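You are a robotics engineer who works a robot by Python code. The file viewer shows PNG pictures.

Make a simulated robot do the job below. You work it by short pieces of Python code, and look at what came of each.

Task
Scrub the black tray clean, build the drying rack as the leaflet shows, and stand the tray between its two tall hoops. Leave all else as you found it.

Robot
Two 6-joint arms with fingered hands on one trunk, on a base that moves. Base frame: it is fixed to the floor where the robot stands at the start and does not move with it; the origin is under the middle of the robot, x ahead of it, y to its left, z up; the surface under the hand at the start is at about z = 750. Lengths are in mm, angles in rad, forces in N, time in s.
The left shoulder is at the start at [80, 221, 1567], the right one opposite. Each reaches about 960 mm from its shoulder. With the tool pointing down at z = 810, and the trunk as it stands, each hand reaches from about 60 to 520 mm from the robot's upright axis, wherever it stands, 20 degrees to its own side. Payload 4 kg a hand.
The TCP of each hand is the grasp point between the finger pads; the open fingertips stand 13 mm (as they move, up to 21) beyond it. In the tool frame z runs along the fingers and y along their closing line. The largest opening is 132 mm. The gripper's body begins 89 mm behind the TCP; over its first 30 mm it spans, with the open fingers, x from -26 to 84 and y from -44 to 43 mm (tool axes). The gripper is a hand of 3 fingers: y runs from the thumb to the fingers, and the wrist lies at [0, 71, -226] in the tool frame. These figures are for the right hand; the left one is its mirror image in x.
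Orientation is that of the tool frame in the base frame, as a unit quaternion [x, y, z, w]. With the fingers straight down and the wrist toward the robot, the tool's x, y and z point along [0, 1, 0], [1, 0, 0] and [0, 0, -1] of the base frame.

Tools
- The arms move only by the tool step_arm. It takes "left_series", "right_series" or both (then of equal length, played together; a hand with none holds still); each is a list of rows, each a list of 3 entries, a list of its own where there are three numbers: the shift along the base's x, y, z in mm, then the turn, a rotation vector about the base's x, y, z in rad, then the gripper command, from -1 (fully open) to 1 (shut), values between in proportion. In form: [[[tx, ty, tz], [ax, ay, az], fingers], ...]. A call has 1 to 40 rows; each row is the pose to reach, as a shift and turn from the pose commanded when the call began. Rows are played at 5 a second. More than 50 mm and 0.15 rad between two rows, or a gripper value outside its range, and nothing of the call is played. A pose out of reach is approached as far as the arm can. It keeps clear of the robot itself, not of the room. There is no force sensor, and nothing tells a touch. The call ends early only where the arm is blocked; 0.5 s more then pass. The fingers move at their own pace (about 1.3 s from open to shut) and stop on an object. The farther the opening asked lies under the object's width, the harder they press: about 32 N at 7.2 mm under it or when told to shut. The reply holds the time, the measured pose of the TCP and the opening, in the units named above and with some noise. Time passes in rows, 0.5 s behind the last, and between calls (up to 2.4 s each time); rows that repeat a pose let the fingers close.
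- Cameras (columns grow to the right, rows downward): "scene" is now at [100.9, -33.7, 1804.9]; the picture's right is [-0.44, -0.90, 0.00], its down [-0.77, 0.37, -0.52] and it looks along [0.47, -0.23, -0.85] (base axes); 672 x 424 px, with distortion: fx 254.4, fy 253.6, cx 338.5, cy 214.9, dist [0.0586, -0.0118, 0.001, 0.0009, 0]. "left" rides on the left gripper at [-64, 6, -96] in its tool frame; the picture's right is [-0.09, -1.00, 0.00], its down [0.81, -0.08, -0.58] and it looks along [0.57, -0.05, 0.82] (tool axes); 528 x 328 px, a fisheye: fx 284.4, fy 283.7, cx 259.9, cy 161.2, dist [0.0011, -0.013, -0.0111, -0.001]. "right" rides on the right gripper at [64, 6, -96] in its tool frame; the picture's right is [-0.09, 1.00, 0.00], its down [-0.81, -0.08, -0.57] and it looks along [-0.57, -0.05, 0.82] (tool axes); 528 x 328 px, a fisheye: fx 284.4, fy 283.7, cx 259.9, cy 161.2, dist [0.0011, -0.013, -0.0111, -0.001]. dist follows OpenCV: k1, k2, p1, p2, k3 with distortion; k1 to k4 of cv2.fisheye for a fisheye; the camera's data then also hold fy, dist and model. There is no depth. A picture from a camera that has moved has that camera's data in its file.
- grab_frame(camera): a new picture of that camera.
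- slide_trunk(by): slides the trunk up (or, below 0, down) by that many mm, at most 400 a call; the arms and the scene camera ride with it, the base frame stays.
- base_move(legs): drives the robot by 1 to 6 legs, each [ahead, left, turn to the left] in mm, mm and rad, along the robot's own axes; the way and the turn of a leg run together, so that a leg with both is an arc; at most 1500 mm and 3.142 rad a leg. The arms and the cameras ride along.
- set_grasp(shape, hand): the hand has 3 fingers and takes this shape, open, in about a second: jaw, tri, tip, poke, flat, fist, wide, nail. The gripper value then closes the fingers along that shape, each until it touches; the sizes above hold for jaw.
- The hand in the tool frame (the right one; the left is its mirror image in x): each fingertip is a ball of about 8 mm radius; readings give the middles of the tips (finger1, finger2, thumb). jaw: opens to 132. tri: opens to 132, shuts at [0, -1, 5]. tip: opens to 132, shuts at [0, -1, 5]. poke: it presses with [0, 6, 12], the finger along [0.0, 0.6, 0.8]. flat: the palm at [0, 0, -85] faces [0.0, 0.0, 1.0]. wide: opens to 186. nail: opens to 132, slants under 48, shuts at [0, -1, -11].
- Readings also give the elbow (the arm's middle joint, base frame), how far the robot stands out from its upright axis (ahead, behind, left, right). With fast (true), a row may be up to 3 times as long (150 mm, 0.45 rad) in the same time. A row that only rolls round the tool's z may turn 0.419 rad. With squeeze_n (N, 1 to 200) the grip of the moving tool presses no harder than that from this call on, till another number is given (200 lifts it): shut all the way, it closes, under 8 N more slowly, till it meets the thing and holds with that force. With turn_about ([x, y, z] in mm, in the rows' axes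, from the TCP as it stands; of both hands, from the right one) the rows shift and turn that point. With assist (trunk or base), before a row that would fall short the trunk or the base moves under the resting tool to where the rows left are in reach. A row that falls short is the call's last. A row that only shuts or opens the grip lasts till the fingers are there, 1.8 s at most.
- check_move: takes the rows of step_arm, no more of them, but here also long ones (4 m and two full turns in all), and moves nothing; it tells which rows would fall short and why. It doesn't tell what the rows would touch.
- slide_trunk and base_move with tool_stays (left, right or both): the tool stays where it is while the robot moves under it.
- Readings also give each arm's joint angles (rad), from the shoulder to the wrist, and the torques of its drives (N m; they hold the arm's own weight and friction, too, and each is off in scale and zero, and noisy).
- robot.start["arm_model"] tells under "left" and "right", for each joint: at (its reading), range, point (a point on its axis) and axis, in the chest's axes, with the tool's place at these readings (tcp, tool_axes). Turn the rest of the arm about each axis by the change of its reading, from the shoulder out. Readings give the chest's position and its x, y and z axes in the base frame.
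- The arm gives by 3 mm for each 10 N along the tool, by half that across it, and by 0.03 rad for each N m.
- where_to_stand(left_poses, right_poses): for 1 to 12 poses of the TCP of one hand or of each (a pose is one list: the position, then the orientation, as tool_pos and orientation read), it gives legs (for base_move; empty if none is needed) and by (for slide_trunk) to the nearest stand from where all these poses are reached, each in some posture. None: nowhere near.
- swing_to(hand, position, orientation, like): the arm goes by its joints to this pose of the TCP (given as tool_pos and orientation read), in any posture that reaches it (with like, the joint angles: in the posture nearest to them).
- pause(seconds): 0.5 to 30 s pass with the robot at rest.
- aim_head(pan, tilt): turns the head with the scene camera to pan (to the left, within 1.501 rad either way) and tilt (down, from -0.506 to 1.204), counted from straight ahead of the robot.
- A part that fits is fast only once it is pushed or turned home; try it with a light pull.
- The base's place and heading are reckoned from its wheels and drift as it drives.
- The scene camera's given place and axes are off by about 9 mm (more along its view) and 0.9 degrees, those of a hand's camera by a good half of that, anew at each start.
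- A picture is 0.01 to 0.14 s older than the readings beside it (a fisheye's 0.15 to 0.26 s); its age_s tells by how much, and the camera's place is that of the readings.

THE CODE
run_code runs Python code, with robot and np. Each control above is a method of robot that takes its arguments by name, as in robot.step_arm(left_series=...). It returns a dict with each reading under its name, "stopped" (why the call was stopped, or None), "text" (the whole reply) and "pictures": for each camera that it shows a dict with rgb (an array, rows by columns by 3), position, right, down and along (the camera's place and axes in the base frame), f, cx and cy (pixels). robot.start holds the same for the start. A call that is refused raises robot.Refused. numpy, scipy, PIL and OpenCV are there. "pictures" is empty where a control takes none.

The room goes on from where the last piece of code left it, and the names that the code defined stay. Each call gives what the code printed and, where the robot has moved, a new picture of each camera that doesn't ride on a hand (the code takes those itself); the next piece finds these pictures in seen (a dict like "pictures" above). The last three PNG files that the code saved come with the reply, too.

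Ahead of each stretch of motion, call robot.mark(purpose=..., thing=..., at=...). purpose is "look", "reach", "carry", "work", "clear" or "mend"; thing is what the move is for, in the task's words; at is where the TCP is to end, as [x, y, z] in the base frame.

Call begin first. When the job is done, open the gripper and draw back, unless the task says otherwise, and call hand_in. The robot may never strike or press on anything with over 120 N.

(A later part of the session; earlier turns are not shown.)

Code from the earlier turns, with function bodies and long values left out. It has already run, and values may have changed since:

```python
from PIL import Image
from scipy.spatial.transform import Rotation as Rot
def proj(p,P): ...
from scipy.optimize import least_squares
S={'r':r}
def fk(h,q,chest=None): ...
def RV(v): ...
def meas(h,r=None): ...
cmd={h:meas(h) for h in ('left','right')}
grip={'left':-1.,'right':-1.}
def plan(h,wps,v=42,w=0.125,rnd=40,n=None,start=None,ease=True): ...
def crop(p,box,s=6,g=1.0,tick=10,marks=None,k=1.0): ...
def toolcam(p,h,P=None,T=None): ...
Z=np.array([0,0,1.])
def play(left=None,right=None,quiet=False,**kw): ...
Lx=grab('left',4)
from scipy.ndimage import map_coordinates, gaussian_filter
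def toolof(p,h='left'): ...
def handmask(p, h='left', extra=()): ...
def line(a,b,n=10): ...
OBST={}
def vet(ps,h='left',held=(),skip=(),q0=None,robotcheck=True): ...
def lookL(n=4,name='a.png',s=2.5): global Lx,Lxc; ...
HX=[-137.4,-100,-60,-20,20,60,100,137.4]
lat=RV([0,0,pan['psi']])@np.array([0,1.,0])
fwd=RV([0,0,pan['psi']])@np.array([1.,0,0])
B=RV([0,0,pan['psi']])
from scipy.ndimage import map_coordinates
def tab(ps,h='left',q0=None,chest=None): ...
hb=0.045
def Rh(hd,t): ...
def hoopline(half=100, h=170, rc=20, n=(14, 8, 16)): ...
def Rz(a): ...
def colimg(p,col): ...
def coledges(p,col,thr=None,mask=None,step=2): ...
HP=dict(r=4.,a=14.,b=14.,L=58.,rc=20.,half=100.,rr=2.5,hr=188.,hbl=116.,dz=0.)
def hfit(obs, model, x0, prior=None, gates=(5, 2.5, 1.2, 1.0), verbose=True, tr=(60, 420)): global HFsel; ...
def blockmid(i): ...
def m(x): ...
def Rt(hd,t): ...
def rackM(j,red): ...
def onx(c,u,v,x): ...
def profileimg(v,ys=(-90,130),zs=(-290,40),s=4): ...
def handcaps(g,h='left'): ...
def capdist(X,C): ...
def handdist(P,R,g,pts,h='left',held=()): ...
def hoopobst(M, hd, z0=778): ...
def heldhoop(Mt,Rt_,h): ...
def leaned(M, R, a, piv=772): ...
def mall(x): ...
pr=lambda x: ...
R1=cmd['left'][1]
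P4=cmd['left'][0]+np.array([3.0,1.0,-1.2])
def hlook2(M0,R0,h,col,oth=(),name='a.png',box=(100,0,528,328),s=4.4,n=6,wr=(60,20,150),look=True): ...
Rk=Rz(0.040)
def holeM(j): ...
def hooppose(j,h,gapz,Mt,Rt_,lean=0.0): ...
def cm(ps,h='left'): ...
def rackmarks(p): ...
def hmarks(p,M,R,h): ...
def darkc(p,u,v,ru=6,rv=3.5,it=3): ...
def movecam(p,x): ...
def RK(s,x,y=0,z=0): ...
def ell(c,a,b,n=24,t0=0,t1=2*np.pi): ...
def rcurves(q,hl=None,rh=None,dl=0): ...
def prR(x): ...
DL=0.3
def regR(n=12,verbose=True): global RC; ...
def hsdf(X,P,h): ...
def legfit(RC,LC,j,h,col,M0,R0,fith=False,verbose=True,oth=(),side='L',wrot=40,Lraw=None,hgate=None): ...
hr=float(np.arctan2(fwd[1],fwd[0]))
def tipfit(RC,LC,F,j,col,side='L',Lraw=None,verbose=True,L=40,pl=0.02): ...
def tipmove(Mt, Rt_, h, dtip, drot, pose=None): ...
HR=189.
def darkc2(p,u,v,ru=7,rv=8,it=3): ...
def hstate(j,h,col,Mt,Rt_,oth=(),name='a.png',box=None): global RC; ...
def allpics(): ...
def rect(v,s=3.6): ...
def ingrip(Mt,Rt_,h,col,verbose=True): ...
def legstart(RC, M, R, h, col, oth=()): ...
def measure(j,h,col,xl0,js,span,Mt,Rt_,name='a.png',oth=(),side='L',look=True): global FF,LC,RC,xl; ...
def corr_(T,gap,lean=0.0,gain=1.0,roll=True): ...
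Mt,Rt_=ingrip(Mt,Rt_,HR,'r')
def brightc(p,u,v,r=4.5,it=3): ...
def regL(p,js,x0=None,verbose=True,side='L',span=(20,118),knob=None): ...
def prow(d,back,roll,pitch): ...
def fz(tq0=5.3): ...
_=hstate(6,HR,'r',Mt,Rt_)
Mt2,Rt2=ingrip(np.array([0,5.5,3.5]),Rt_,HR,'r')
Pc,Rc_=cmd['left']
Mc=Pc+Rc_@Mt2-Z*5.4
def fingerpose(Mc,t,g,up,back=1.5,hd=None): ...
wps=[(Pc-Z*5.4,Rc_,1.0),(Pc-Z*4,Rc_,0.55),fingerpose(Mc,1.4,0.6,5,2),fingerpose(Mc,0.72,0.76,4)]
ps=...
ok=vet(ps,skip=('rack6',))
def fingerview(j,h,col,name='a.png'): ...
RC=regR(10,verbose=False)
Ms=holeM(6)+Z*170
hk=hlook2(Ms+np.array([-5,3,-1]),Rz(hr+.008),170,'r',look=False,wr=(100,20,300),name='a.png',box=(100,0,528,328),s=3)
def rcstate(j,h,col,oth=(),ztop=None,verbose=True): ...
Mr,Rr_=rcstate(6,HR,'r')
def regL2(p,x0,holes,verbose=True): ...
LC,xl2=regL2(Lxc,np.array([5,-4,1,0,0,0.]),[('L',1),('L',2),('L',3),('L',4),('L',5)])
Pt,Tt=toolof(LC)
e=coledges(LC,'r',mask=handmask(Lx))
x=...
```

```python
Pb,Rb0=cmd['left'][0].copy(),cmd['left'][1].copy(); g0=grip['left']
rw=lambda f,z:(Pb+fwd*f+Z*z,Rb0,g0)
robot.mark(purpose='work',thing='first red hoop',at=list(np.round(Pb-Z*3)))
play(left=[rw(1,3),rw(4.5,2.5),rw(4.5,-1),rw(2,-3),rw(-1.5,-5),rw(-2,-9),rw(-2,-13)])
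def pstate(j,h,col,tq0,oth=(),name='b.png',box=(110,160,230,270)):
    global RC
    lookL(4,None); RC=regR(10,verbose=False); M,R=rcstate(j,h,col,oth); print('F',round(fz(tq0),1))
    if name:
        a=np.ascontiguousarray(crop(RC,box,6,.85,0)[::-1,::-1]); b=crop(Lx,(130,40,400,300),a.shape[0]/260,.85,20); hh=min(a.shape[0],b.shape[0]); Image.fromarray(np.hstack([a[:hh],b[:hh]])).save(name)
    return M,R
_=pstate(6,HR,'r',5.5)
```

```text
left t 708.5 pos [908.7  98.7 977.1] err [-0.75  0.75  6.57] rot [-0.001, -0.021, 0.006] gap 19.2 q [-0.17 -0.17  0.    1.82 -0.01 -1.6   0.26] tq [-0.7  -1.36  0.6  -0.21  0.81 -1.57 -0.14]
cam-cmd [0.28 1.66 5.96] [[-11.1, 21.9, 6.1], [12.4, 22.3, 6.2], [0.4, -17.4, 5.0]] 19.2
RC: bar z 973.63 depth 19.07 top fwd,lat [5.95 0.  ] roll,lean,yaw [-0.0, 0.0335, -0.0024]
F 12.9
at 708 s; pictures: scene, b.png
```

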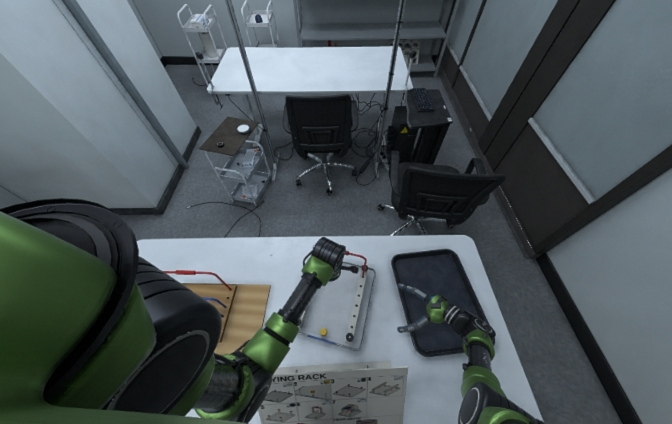

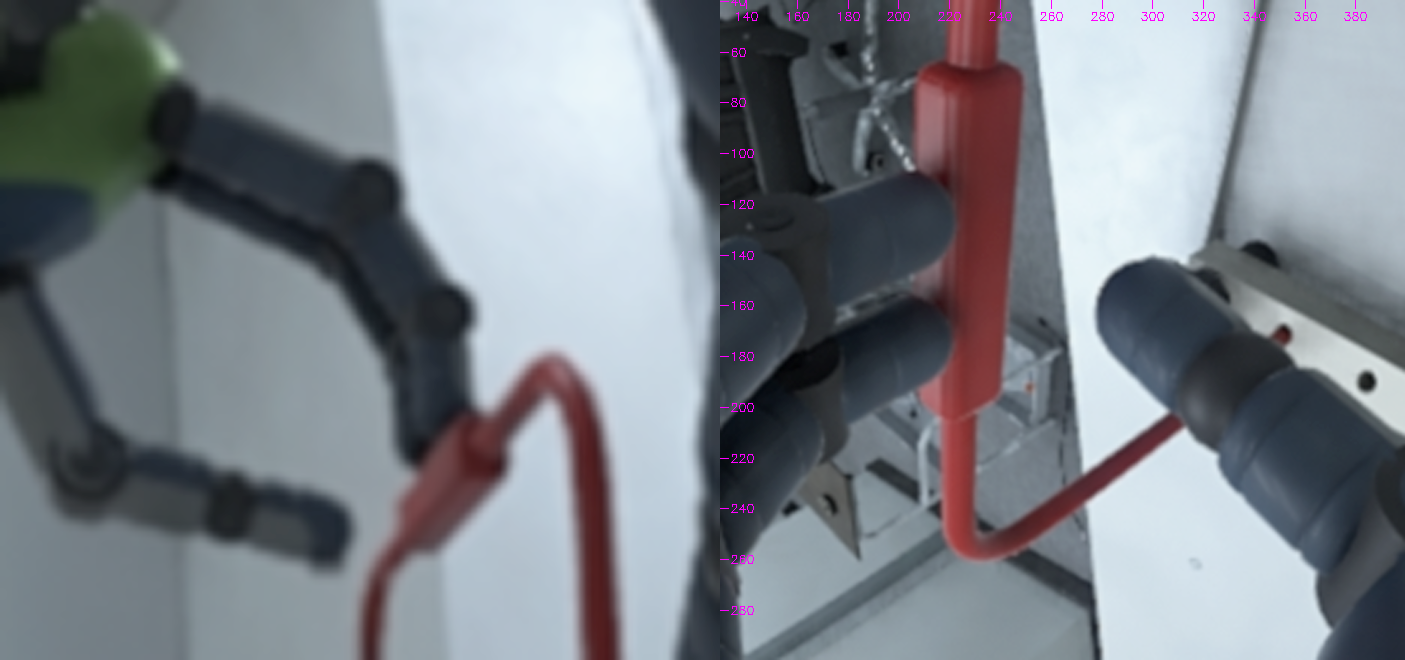

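```python
Pt,Tt=toolof(Lxc); off_=np.array([-5.2,1.5,0.5])   # rack frame -> command frame, from the last registration
P_,T_=toolof(LC); off_=Pb-P_; print('cmd minus rack-frame TCP',off_)
Mc=holeM(6)+Z*170+off_+fwd*5
PALM=np.array([0,-46,-121.])
def palmpose(Mc,up,f=0,t=np.pi/2,g=0.9):
    R=Rh(hr+0.005,t); return (Mc+Z*(7.7+up)+fwd*f-R@PALM,R,g)
OBST['rack6']=hoopobst(Mc,hr,804)
Pc=cmd['left'][0]
pa=palmpose(Mc,24,-25)
wps=[(Pb+Z*12-fwd*2,Rb0,0.8),(Pb+Z*58+fwd*25,Rh(hr,1.05),0.9),pa,palmpose(Mc,14,0),palmpose(Mc,5,0)]
ps=plan('left',wps,v=30,w=0.12,rnd=18); ok=vet(ps,skip=('rack6',)); print([int(round(handdist(*q,OBST['rack6'])-4)) for q in ps]); tab(ps)
```

```text
cmd minus rack-frame TCP [-5.69  1.04  2.34]
left rows 10 worst err 0.0 max jump 0.18 end [-0.17 -0.09  0.    1.48 -0.35 -0.56  0.46] min [-0.2  -0.25  0.    1.48 -0.35 -1.65  0.25] max [-0.17 -0.09  0.    1.94 -0.01 -0.56  0.46]
  leaf 91 arms 206 {} every row is in reach
[2, 11, 22, 32, 27, 17, 19, 25, 13, 4]
1 [910  98 987] 1.39 [-0.17 -0.16  1.83 -0.01 -1.65  0.25] 117
2 [ 918   96 1011] 1.38 [-0.18 -0.19  1.9  -0.03 -1.58  0.26] 118
3 [ 928   94 1027] 1.38 [-0.19 -0.23  1.94 -0.06 -1.47  0.26] 117
4 [ 941   92 1040] 1.38 [-0.2  -0.25  1.94 -0.1  -1.33  0.28] 115
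5 [ 959   88 1045] 1.38 [-0.2  -0.25  1.89 -0.14 -1.17  0.3 ] 109
6 [ 979   84 1048] 1.38 [-0.2  -0.24  1.82 -0.18 -1.    0.33] 103
7 [ 999   80 1050] 1.38 [-0.19 -0.21  1.74 -0.24 -0.83  0.37] 96
8 [1022   75 1052] 1.38 [-0.19 -0.17  1.62 -0.33 -0.65  0.44] 91
9 [1044   71 1044] 1.45 [-0.17 -0.11  1.52 -0.34 -0.59  0.45] 93
10 [1047   70 1035] 1.45 [-0.17 -0.09  1.48 -0.35 -0.56  0.46] 91
at 708 s; pictures: scene
```

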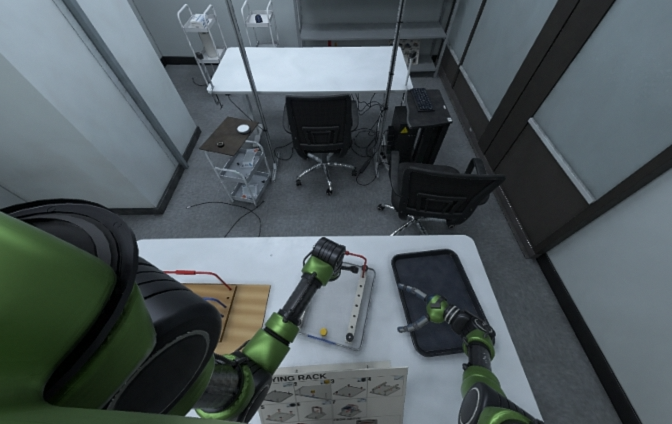

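```python
robot.mark(purpose='reach',thing='first red hoop',at=list(np.round(ps[-1][0])))
if ok: play(left=ps)
RC=regR(12,verbose=False); Mr,Rr_=rcstate(6,HR,'r')
Pm=cmd['left'][0]-off_; Rm=cmd['left'][1]; th=np.linspace(0,2*np.pi,50)
mk=list(proj(RC,Pm+(np.array([0,-14,-120])+33*np.c_[0*th,np.cos(th),np.sin(th)])@Rm.T))+list(proj(RC,Mr+np.array([[-6,0,7.7],[0,0,7.7],[6,0,7.7]])@Rr_.T))
Image.fromarray(np.ascontiguousarray(crop(RC,(70,170,230,290),10,.7,0,mk)[::-1,::-1])).save('b.png')
```

```text
left t 711.0 pos [1044.6   71.2 1035. ] err [-2.65  1.26  0.25] rot [-0.001, -0.003, 0.007] gap 7.3 q [-0.17 -0.1   0.    1.5  -0.37 -0.56  0.48] tq [ 0.24  6.04  0.62  5.53 -0.14  0.81 -0.07]
RC: bar z 974.26 depth 18.44 top fwd,lat [-0.35 -0.02] roll,lean,yaw [-0.0, -0.0003, -0.0045]
at 711 s; pictures: scene, b.png
```

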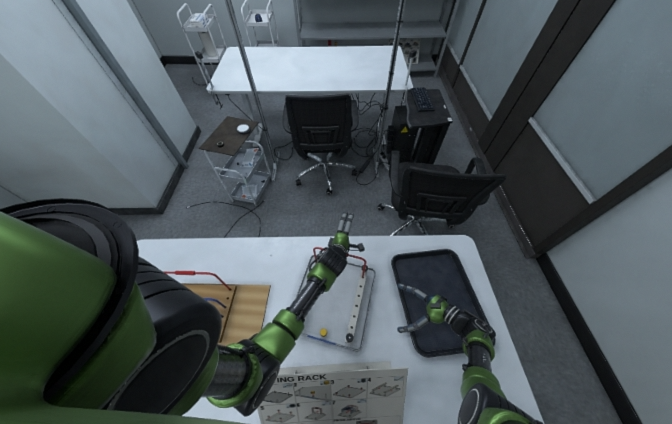

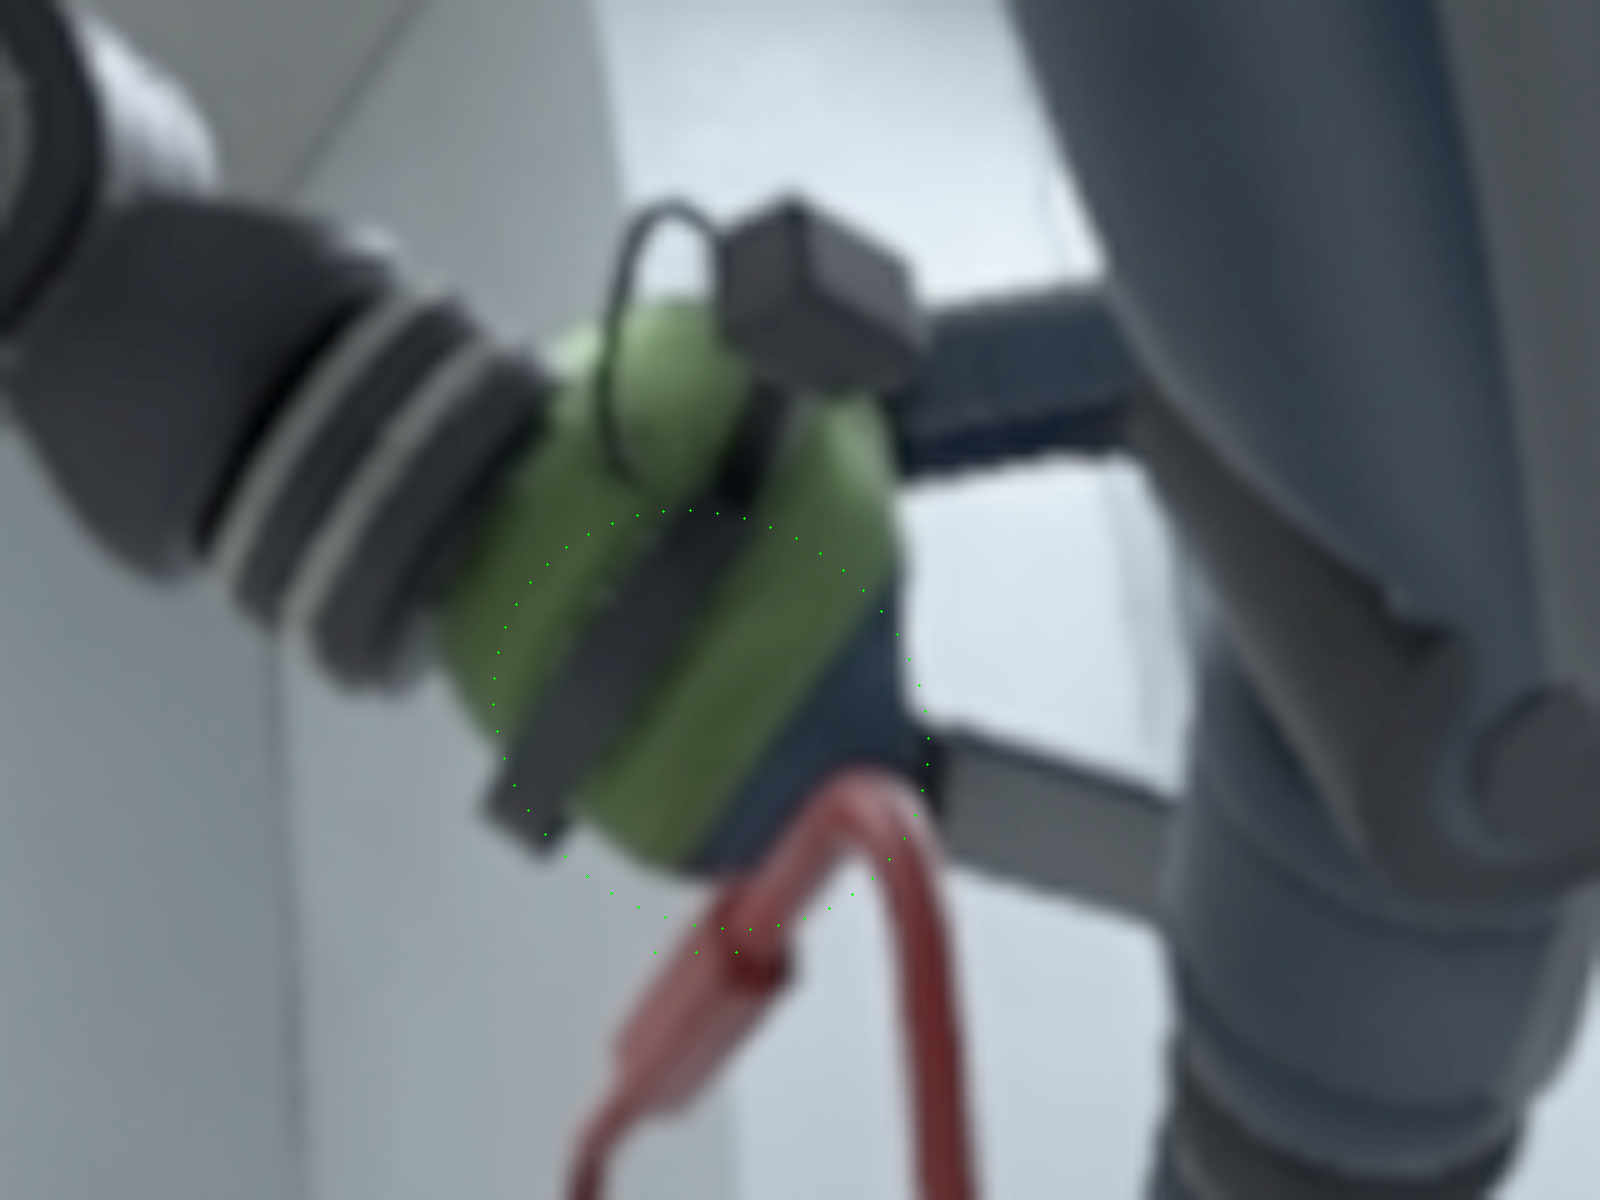

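```python
Pb,Rb0=cmd['left'][0].copy(),cmd['left'][1].copy(); g0=grip['left']; tq0=S['r']['left_joint torques']
robot.mark(purpose='work',thing='first red hoop',at=list(np.round(Pb-Z*14)))
play(left=[rw(-2,-4),rw(-3.5,-8),rw(-3.5,-11),rw(-3.5,-14),rw(-3.5,-17),rw(-3.5,-19)])
def fat(pt,tq0):
    q=S['r']['left_joint angles']; P,T,J=fk('left',q); X=P+T@np.array(pt); tq=S['r']['left_joint torques']
    return [round((tq0[i]-tq[i])/np.linalg.norm((X-J[i])[:2])*1000,1) for i in (1,3)]
RC=regR(12,verbose=False); Mr,Rr_=rcstate(6,HR,'r'); print('F',fat(PALM,tq0))
Image.fromarray(np.ascontiguousarray(crop(RC,(70,170,230,290),6,.7,0)[::-1,::-1])).save('b.png')
```

```text
left t 712.7 pos [1042.2   68.9 1019.2] err [-1.62 -1.72  3.45] rot [0.008, 0.039, -0.01] gap 7.3 q [-0.17 -0.09  0.    1.47 -0.32 -0.58  0.43] tq [-1.42  1.52  0.6   1.14  0.6  -0.36  0.02]
RC: bar z 974.32 depth 18.38 top fwd,lat [-1.96 -0.01] roll,lean,yaw [-0.0, -0.0102, -0.0017]
F [np.float64(10.5), np.float64(10.3)]
at 713 s; pictures: scene, b.png
```

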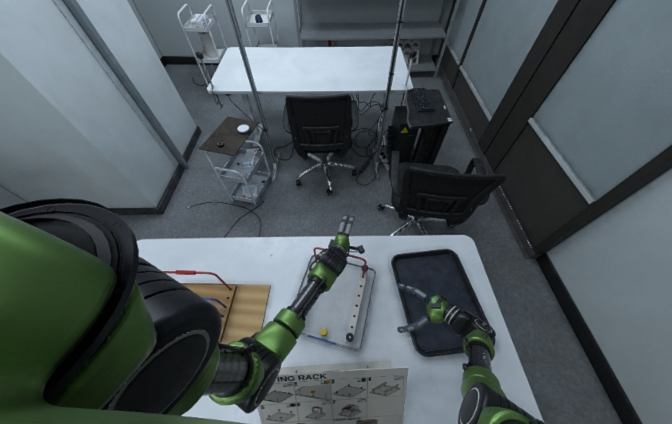

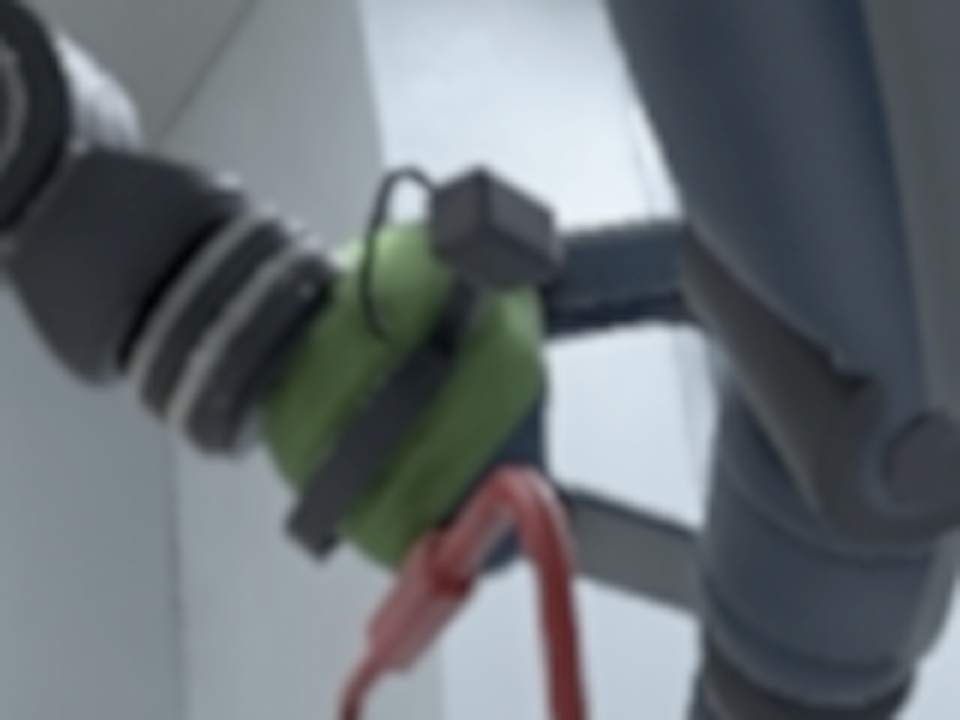

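```python
Pb,Rb0=cmd['left'][0].copy(),cmd['left'][1].copy()
def pr_(dF,f=1.5,l=0): return (Pb-Z*0.32*dF+fwd*f+lat*l,RV(-lat*0.004*dF)@Rb0,g0)
play(left=[pr_(6,.5),pr_(13,1),pr_(20),pr_(25)])
RC=regR(12,verbose=False); Mr,Rr_=rcstate(6,HR,'r'); print('F',fat(PALM,tq0))
Image.fromarray(np.ascontiguousarray(crop(RC,(70,20,230,290),4,.7,0)[::-1,::-1])).save('b.png')
```

```text
left t 714.1 pos [1046.5   70.  1029.5] err [ 1.21 -0.33 21.75] rot [0.021, 0.042, 0.029] gap 7.3 q [-0.18 -0.07  0.    1.41 -0.53 -0.49  0.64] tq [-2.57 -7.43  0.58 -8.68  1.85 -2.22  0.09]
RC: bar z 974.59 depth 18.11 top fwd,lat [ 7.27 -0.08] roll,lean,yaw [0.0, 0.0378, 0.0027]
F [np.float64(30.4), np.float64(33.0)]
at 714 s; pictures: scene, b.png
```

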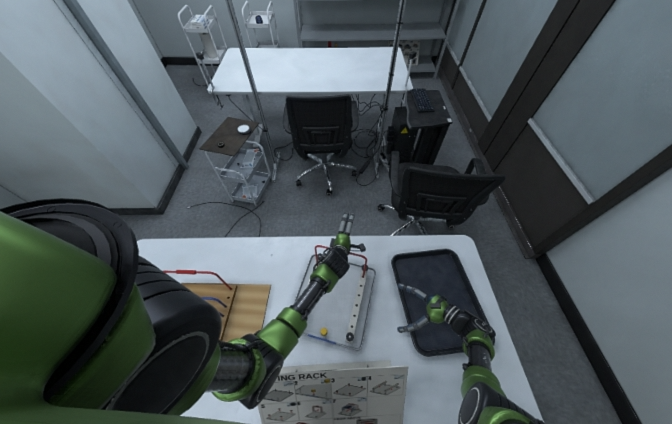

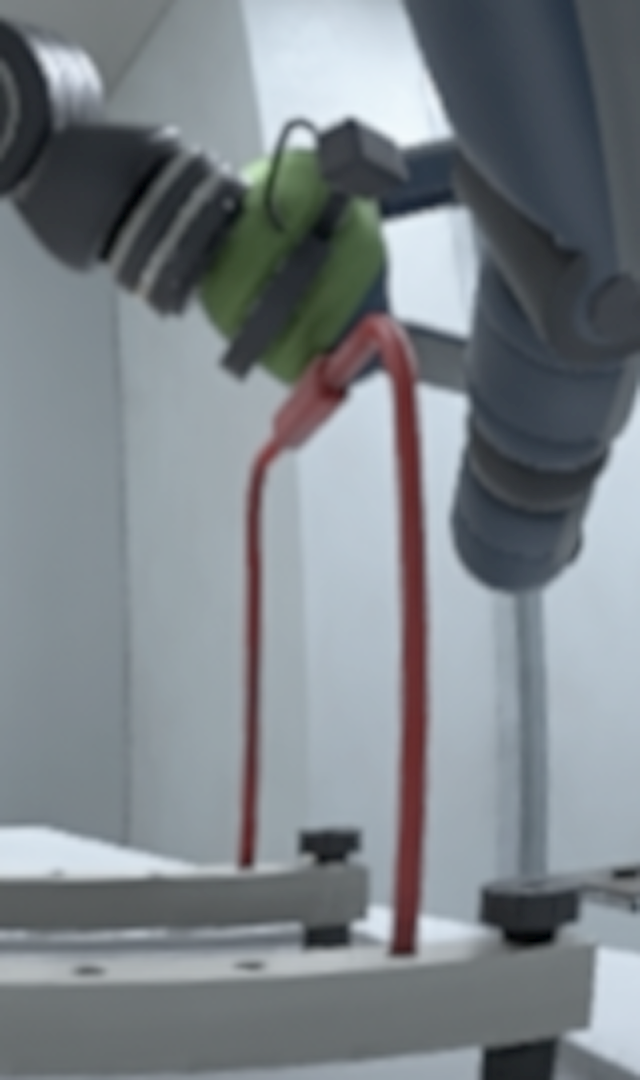

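```python
Pb,Rb0=cmd['left'][0].copy(),cmd['left'][1].copy()
play(left=[rw(-3,-2),rw(-6,-5),rw(-7.5,-9),rw(-8,-13),rw(-8,-16)])
RC=regR(12,verbose=False); Mr,Rr_=rcstate(6,HR,'r'); print('F',fat(PALM,tq0))
Image.fromarray(np.ascontiguousarray(crop(RC,(70,20,230,290),4,.7,0)[::-1,::-1])).save('b.png')
```

```text
NOTE ['stopped in row 5 (left hand): the arm was blocked; the commanded pose is now the measured one']
left t 715.5 pos [1047.2   68.3 1026. ] err [ 9.76 -3.56 34.25] rot [0.031, 0.094, 0.028] gap 7.3 q [-0.19 -0.09  0.    1.45 -0.45 -0.56  0.57] tq [-0.94  3.38  0.57  3.46 -0.32  0.01  0.16]
STOPPED stopped in row 5 (left hand): the arm was blocked; the commanded pose is now the measured one
Traceback (most recent call last):
  File "code406", line 2, in <module>
    play(left=[rw(-3,-2),rw(-6,-5),rw(-7.5,-9),rw(-8,-13),rw(-8,-16)])
    ~~~~^^^^^^^^^^^^^^^^^^^^^^^^^^^^^^^^^^^^^^^^^^^^^^^^^^^^^^^^^^^^^^
  File "code103", line 17, in play
    raise Short(str(r['stopped']))
Short: stopped in row 5 (left hand): the arm was blocked; the commanded pose is now the measured one
at 716 s; pictures: scene
```

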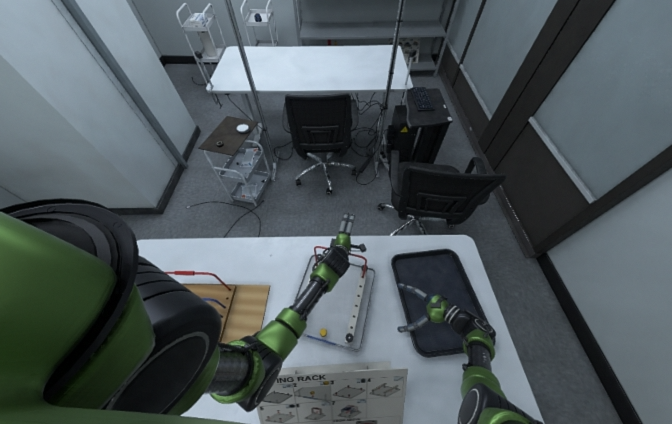

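```python
print(S['r']['text'])
RC=regR(16); Mr,Rr_=rcstate(6,HR,'r'); print('F',fat(PALM,tq0))
Image.fromarray(np.ascontiguousarray(crop(RC,(70,10,390,290),4,.7,0)[::-1,::-1])).save('b.png')
```

```text
t: 715.5
left_tool_pos: [1047.2, 68.3, 1026.0]
left_orientation: [0.541, 0.454, 0.462, 0.536]
left_finger_gap: 7.3
left_shape: jaw
left_fingertips: [[-11.6, 11.0, 4.5], [11.9, 11.1, 5.5], [0.2, -12.4, 4.5]]
left_joint angles: [-0.19, -0.087, 0.0, 1.454, -0.449, -0.56, 0.569]
left_joint torques: [-0.94, 3.38, 0.57, 3.46, -0.32, 0.01, 0.16]
left_elbow: [525.9, 249.1, 1202.7]
right_tool_pos: [778.0, -137.6, 879.6]
right_orientation: [0.602, -0.586, -0.35, -0.415]
right_finger_gap: 131.3
right_shape: jaw
right_fingertips: [[13.0, 73.5, 4.7], [-11.9, 74.2, 5.1], [0.7, -75.3, 4.0]]
right_joint angles: [0.26, 0.138, 0.0, 0.744, -1.606, 1.203, -0.998]
right_joint torques: [-1.42, 9.11, 0.39, 5.67, 0.59, 0.66, 0.15]
right_elbow: [482.6, -220.5, 1211.6]
left joints allow a turn about the tool's z of: [2.618, -0.349]
trunk travel left (down, up): [-833.0, 7.0]
robot x, y, heading: [388.2, 58.3, -0.265]
stands out: [652.0, 290.0, 304.0, 364.0]
chest position: [391.4, 56.7, 1579.9]
chest axes: [[0.9652, -0.2617, -0.0024], [0.2617, 0.9652, 0.0004], [0.0022, -0.001, 1.0]]
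head pan, tilt: [0.353, 0.949]
stopped in row 5 (left hand): the arm was blocked; the commanded pose is now the measured one
fit [-0.008, -0.164, -0.106, -0.003, 0.002, -0.006] rms 0.34
RC: bar z 974.99 depth 17.71 top fwd,lat [ 1.81 -0.02] roll,lean,yaw [-0.0, 0.0098, -0.001]
F [np.float64(6.1), np.float64(4.8)]
at 716 s; pictures: b.png
```

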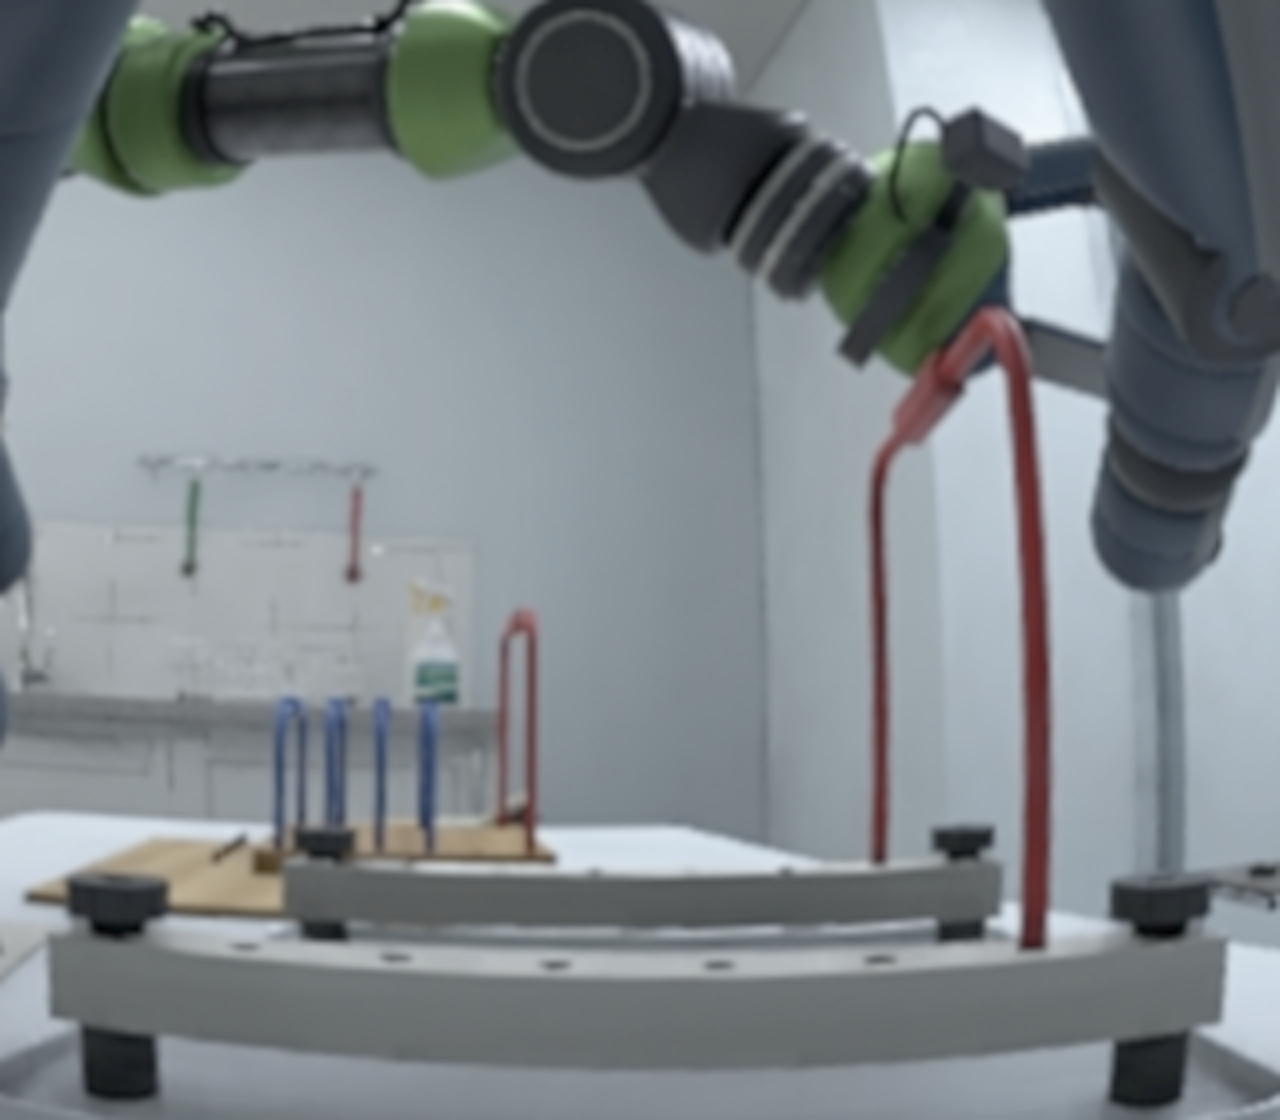

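```python
Mc=holeM(6)+Z*170+off_; OBST['rack6']=hoopobst(Mc,hr,804)
def thumbpose(Mc,f,dz,t=1.05,g=0.48):
    R=Rh(hr+0.005,t); y=8.3+33*(1-g); return (Mc+fwd*f+Z*(dz-15.2)-R@np.array([0,-y,4.2]),R,g)
P0,R0=cmd['left']
wps=[(P0+Z*18,Rh(hr,1.55),0.9),(P0+Z*30-fwd*70,Rh(hr,1.35),0.8),thumbpose(Mc,-45,42,1.1,0.55),thumbpose(Mc,-28,-1),thumbpose(Mc,-12,-5),thumbpose(Mc,4,-5)]
ps=plan('left',wps,v=28,w=0.12,rnd=14); ok=vet(ps,skip=('rack6',)); dd=[int(round(handdist(*q,OBST['rack6'])-4)) for q in ps]; print(dd)
robot.mark(purpose='reach',thing='first red hoop',at=list(np.round(ps[-1][0])))
if ok and min(dd[2:])>=2:
    play(left=ps)
    _=pstate(6,HR,'r',5.5)
```

```text
left rows 11 worst err 0.0 max jump 0.14 end [-0.2  -0.25  0.    1.77 -0.1  -1.19  0.3 ] min [-0.27 -0.39  0.    1.52 -0.33 -1.2   0.3 ] max [-0.17 -0.1   0.    1.99 -0.1  -0.61  0.44]
  leaf 93 arms 197 {} every row is in reach
[12, 28, 22, 20, 23, 24, 28, 23, 12, 4, 3]
left t 718.4 pos [937.4  92.9 983.4] err [1.13 1.82 3.38] rot [-0.009, -0.071, 0.003] gap 34.6 q [-0.22 -0.27  0.    1.77 -0.14 -1.09  0.34] tq [-0.62  4.34  0.54  6.09 -0.39  0.78 -0.03]
cam-cmd [1.61 2.69 2.71] [[-12.4, 24.5, 5.4], [11.7, 24.7, 4.6], [0.5, -27.1, 4.9]] 34.6
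RC: bar z 974.75 depth 17.95 top fwd,lat [ 7.32 -0.  ] roll,lean,yaw [-0.0001, 0.0384, -0.0027]
F -1.2
at 718 s; pictures: scene, b.png
```

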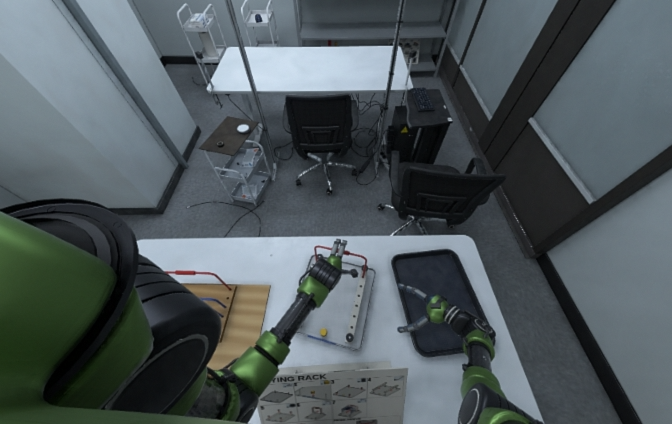

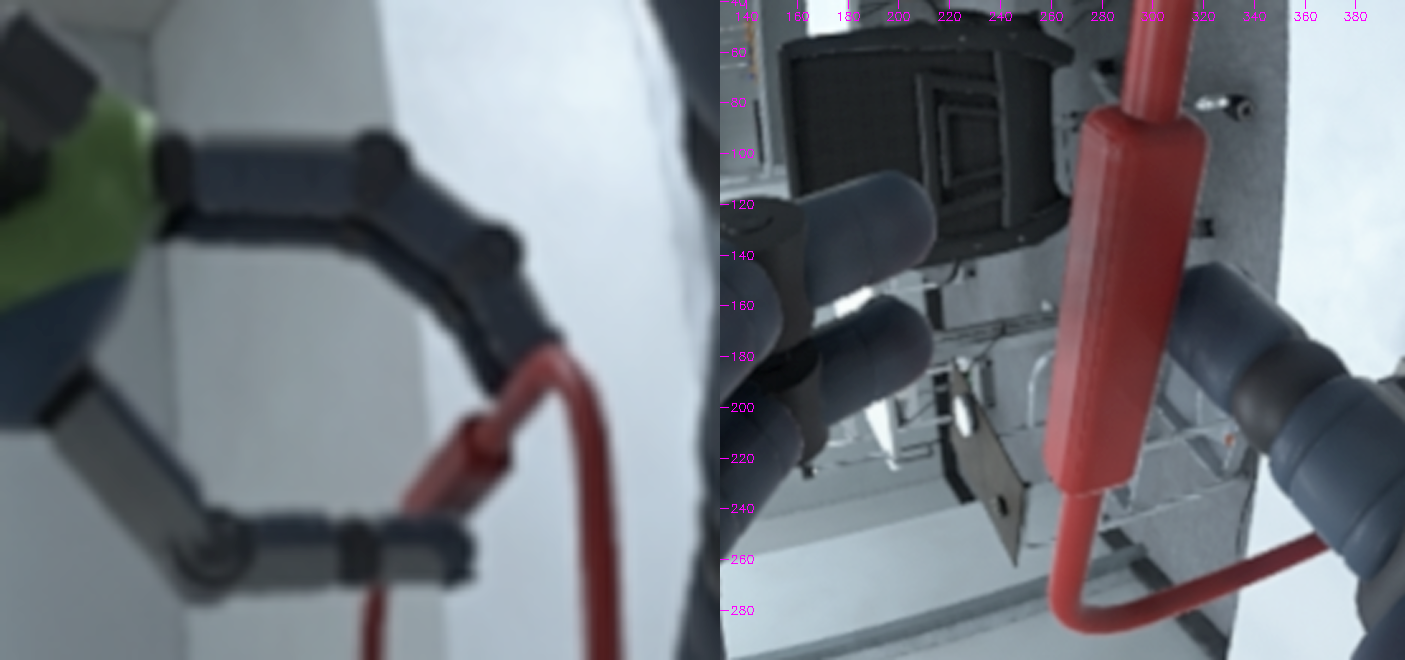

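```python
Pm_,Rm_=meas('left'); cmd['left']=(Pm_-np.array([-2.5,1.3,-0.5]),RV([-0.001,0.002,-0.006])@Rm_)
Pb,Rb0=cmd['left'][0].copy(),cmd['left'][1].copy(); g0=grip['left']
robot.mark(purpose='work',thing='first red hoop',at=list(np.round(Pb+Z*6)))
play(left=[rw(-1.5,2),rw(-3,4.5),rw(-4,7)])
_=pstate(6,HR,'r',5.9)
```

```text
left t 719.3 pos [932.5  93.6 991.6] err [-3.47  1.23  0.7 ] rot [0.001, -0.004, 0.006] gap 34.0 q [-0.22 -0.29  0.    1.8  -0.14 -1.11  0.34] tq [-0.56  2.92  0.63  5.99 -0.35  0.52  0.  ]
cam-cmd [-3.51  1.79 -0.7 ] [[-12.4, 24.5, 5.4], [11.7, 24.7, 4.6], [-0.1, -24.4, 3.5]] 34.0
RC: bar z 983.12 depth 9.58 top fwd,lat [ 2.17 -0.01] roll,lean,yaw [-0.0, 0.0097, -0.0022]
F -0.2
at 721 s; pictures: scene, b.png
```

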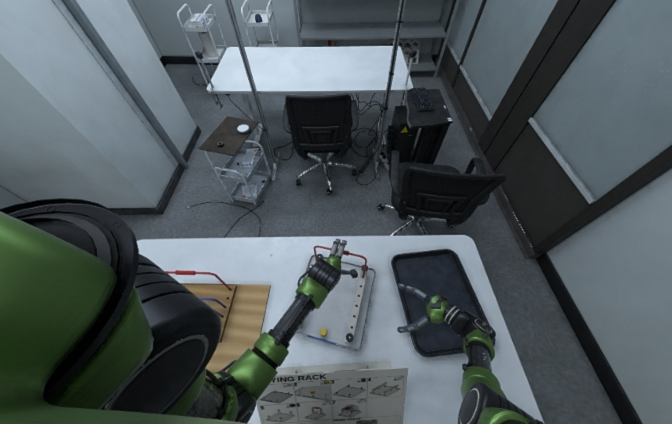

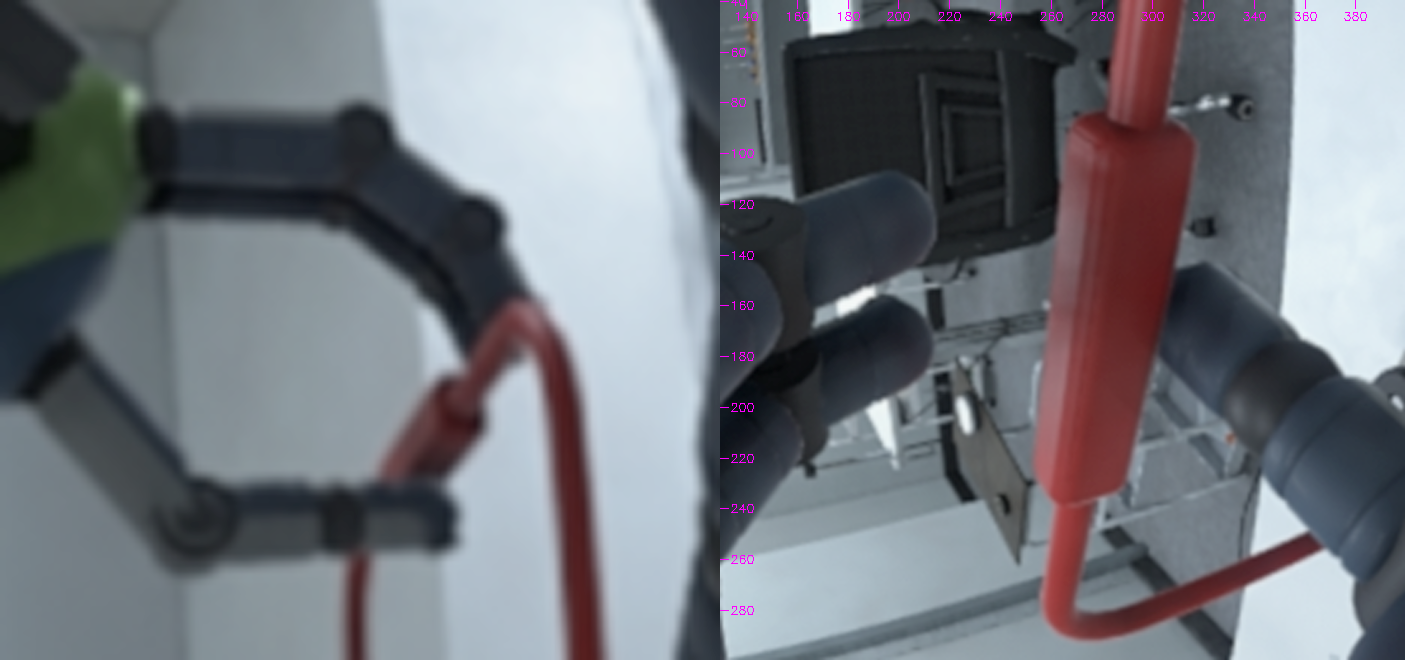

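```python
Pb,Rb0=cmd['left'][0].copy(),cmd['left'][1].copy()
robot.mark(purpose='clear',thing='first red hoop',at=list(np.round(Pb-Z*17-fwd*32)))
play(left=[rw(-1,-4),rw(-2,-9),rw(-2,-14),rw(-5,-18),rw(-18,-18),rw(-32,-14)])
RC=regR(12,verbose=False); Mr,Rr_=rcstate(6,HR,'r')
Rg=Rz(0.0)@R1.copy(); Rg=RV(-Rz(hb)[:,1]*0.04)@R1; Pg=P4+Rz(0.041)[:,0]*34.3
print(Pg,Rot.from_matrix(Rg@Rh(hb,np.pi/2).T).as_rotvec())
P0,R0=cmd['left']; fb=Rz(hb)[:,0]
wps=[(P0-fwd*12+Z*40+lat*25,Rh(hr,0.95),0.48),((868,250,1030),Rh(-0.12,0.9),0.48),((845,400,1020),Rh(0,0.95),0.48),((795,570,1000),Rh(hb,1.15),0.48),(Pg-fb*34+Z*14,Rh(hb,1.3),0.48),(Pg-fb*14+Z*3,RV(Rz(hb)[:,1]*0.1)@Rg,0.5),(Pg,Rg,0.54)]
ps=plan('left',wps,v=42,w=0.12,rnd=30); ok=vet(ps); print(ok,len(ps)); print([int(round(handdist(*q,OBST['hoop5'])-4)) for q in ps],[int(round(handdist(*q,OBST['hoop3'])-4)) for q in ps]); tab(ps)
```

```text
left t 723.1 pos [901.3  99.9 977.5] err [-3.27  1.39  0.6 ] rot [0.0, -0.004, 0.004] gap 34.5 q [-0.26 -0.36  0.    1.81 -0.16 -1.06  0.39] tq [-0.55  1.8   0.54  5.75 -0.31  0.47 -0.02]
RC: bar z 974.1 depth 18.6 top fwd,lat [-5.59 -0.01] roll,lean,yaw [0.0, -0.0328, -0.0017]
[814.24 637.66 950.29] [-0.    0.03 -0.01]
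left rows 18 worst err 0.0 max jump 0.22 end [ 1.66  0.15  0.    0.95  0.95 -1.11 -1.8 ] min [-0.21 -0.47  0.    0.95 -0.11 -1.47 -1.8 ] max [ 1.67  0.15  0.    2.12  0.95 -1.11  0.31]
  leaf 97 arms 219 {'hoop1': (21, 17), 'hoop2': (21, 17), 'hoop3': (6, 16), 'hoop5': (5, 16), 'rack6': (18, 0)} left hand would fall short: row 6, 7, 8, 9, 10, 11, 12, 13, 14, 15, 16, 17, 18 (row 6: the arm would meet the robot's body; short by 40.0 mm and 0.035 rad; another posture of the arm reaches the last pose; with assist the robot lo
False 18
[389, 376, 347, 315, 280, 245, 208, 171, 135, 101, 67, 39, 26, 22, 21, 11, 6, 6] [410, 403, 373, 340, 307, 273, 239, 207, 175, 143, 114, 91, 76, 56, 32, 11, 6, 7]
1 [902 108 992] 1.38 [-0.21 -0.35  1.88 -0.11 -1.19  0.31] 104
2 [ 895  135 1015] 1.38 [-0.11 -0.36  2.   -0.05 -1.39  0.19] 117
3 [ 886  173 1022] 1.41 [ 0.02 -0.4   2.06 -0.02 -1.43  0.08] 124
4 [ 877  211 1026] 1.43 [ 0.16 -0.43  2.1   0.01 -1.45 -0.04] 130
5 [ 869  250 1029] 1.45 [ 0.33 -0.46  2.12  0.04 -1.47 -0.18] 135
6 [ 862  289 1027] 1.48 [ 0.5  -0.47  2.12  0.07 -1.45 -0.32] 136
7 [ 856  328 1025] 1.51 [ 0.67 -0.46  2.11  0.1  -1.44 -0.47] 133
8 [ 850  368 1022] 1.54 [ 0.83 -0.43  2.08  0.13 -1.44 -0.6 ] 128
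9 [ 842  407 1019] 1.57 [ 0.99 -0.4   2.04  0.17 -1.44 -0.73] 122
10 [ 832  445 1015] 1.58 [ 1.15 -0.36  1.98  0.23 -1.42 -0.88] 115
11 [ 821  483 1010] 1.59 [ 1.29 -0.31  1.91  0.3  -1.41 -1.02] 108
12 [ 810  521 1006] 1.6 [ 1.41 -0.24  1.82  0.36 -1.41 -1.14] 101
13 [ 799  558 1000] 1.61 [ 1.51 -0.17  1.72  0.42 -1.4  -1.25] 97
14 [790 595 987] 1.62 [ 1.6  -0.08  1.56  0.5  -1.35 -1.37] 97
15 [784 628 968] 1.62 [ 1.67  0.02  1.33  0.61 -1.27 -1.52] 105
16 [796 637 956] 1.62 [ 1.67  0.09  1.14  0.76 -1.19 -1.65] 108
17 [809 637 951] 1.64 [ 1.66  0.13  1.01  0.89 -1.13 -1.75] 111
18 [814 638 950] 1.67 [ 1.66  0.15  0.95  0.95 -1.11 -1.8 ] 113
at 723 s; pictures: scene
```

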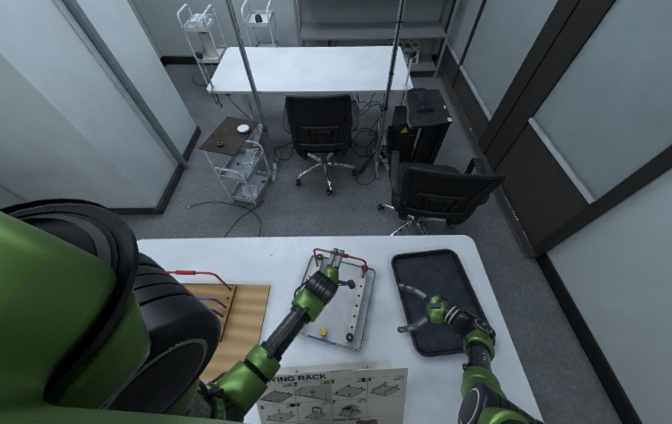

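```python
OBST['rack6']=hoopobst(holeM(6)+Z*170+off_-fwd*3,hr,804)
wps=[(P0-fwd*8+Z*42+lat*25,Rh(hr,0.9),0.48),((915,250,1035),Rh(-0.12,0.8),0.48),((880,400,1022),Rh(0,0.9),0.48),((797,570,1002),Rh(hb,1.15),0.48),(Pg-fb*34+Z*16,Rh(hb,1.3),0.48),(Pg-fb*14+Z*4,RV(Rz(hb)[:,1]*0.1)@Rg,0.5),(Pg,Rg,0.54)]
ps=plan('left',wps,v=42,w=0.11,rnd=30); ok=vet(ps); print(ok,len(ps))
robot.mark(purpose='reach',thing='second red hoop',at=list(np.round(Pg)))
if ok:
    play(left=ps,squeeze_n=12)
    hk=hlook2(blockmid(5)+np.array([1,1,-1]),Rk,170,'r',[(blockmid(3),Rk,100,'b'),(blockmid(2),Rk,100,'b')],wr=(300,200,1000))
```

```text
left rows 19 worst err 0.0 max jump 0.22 end [ 1.66  0.15  0.    0.95  0.95 -1.11 -1.8 ] min [-0.22 -0.34  0.    0.95 -0.11 -1.65 -1.8 ] max [ 1.67  0.15  0.    2.05  0.95 -1.11  0.32]
  leaf 98 arms 214 {'hoop1': (21, 18), 'hoop2': (21, 18), 'hoop3': (6, 17), 'hoop5': (5, 17), 'rack6': (14, 0)} every row is in reach
True 19
left t 728.4 pos [810.1 638.4 951.6] err [-4.14  0.74  1.31] rot [-0.0, -0.001, 0.008] gap 31.3 q [ 1.67  0.14  0.    0.96  0.95 -1.12 -1.8 ] tq [ 0.28  7.75  0.6   4.64  0.85 -0.23 -0.07]
cam-cmd [-1.57  1.08 -0.48] [[-12.0, 23.4, 5.5], [12.2, 23.1, 5.3], [0.6, -24.0, 3.5]] 31.3
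hfit [0.449, -0.47, -1.63, 0.007, 0.012, 0.008, 4.205, 5.149, -13.02] n [375, 63] of [382, 63] rms 0.37
sleeve [817.37 640.34 946.67] in tool [ 1.37 -2.98  4.86] roll,lean [0.0067, 0.0122] heading 0.0481
at 728 s; pictures: scene, a.png
```

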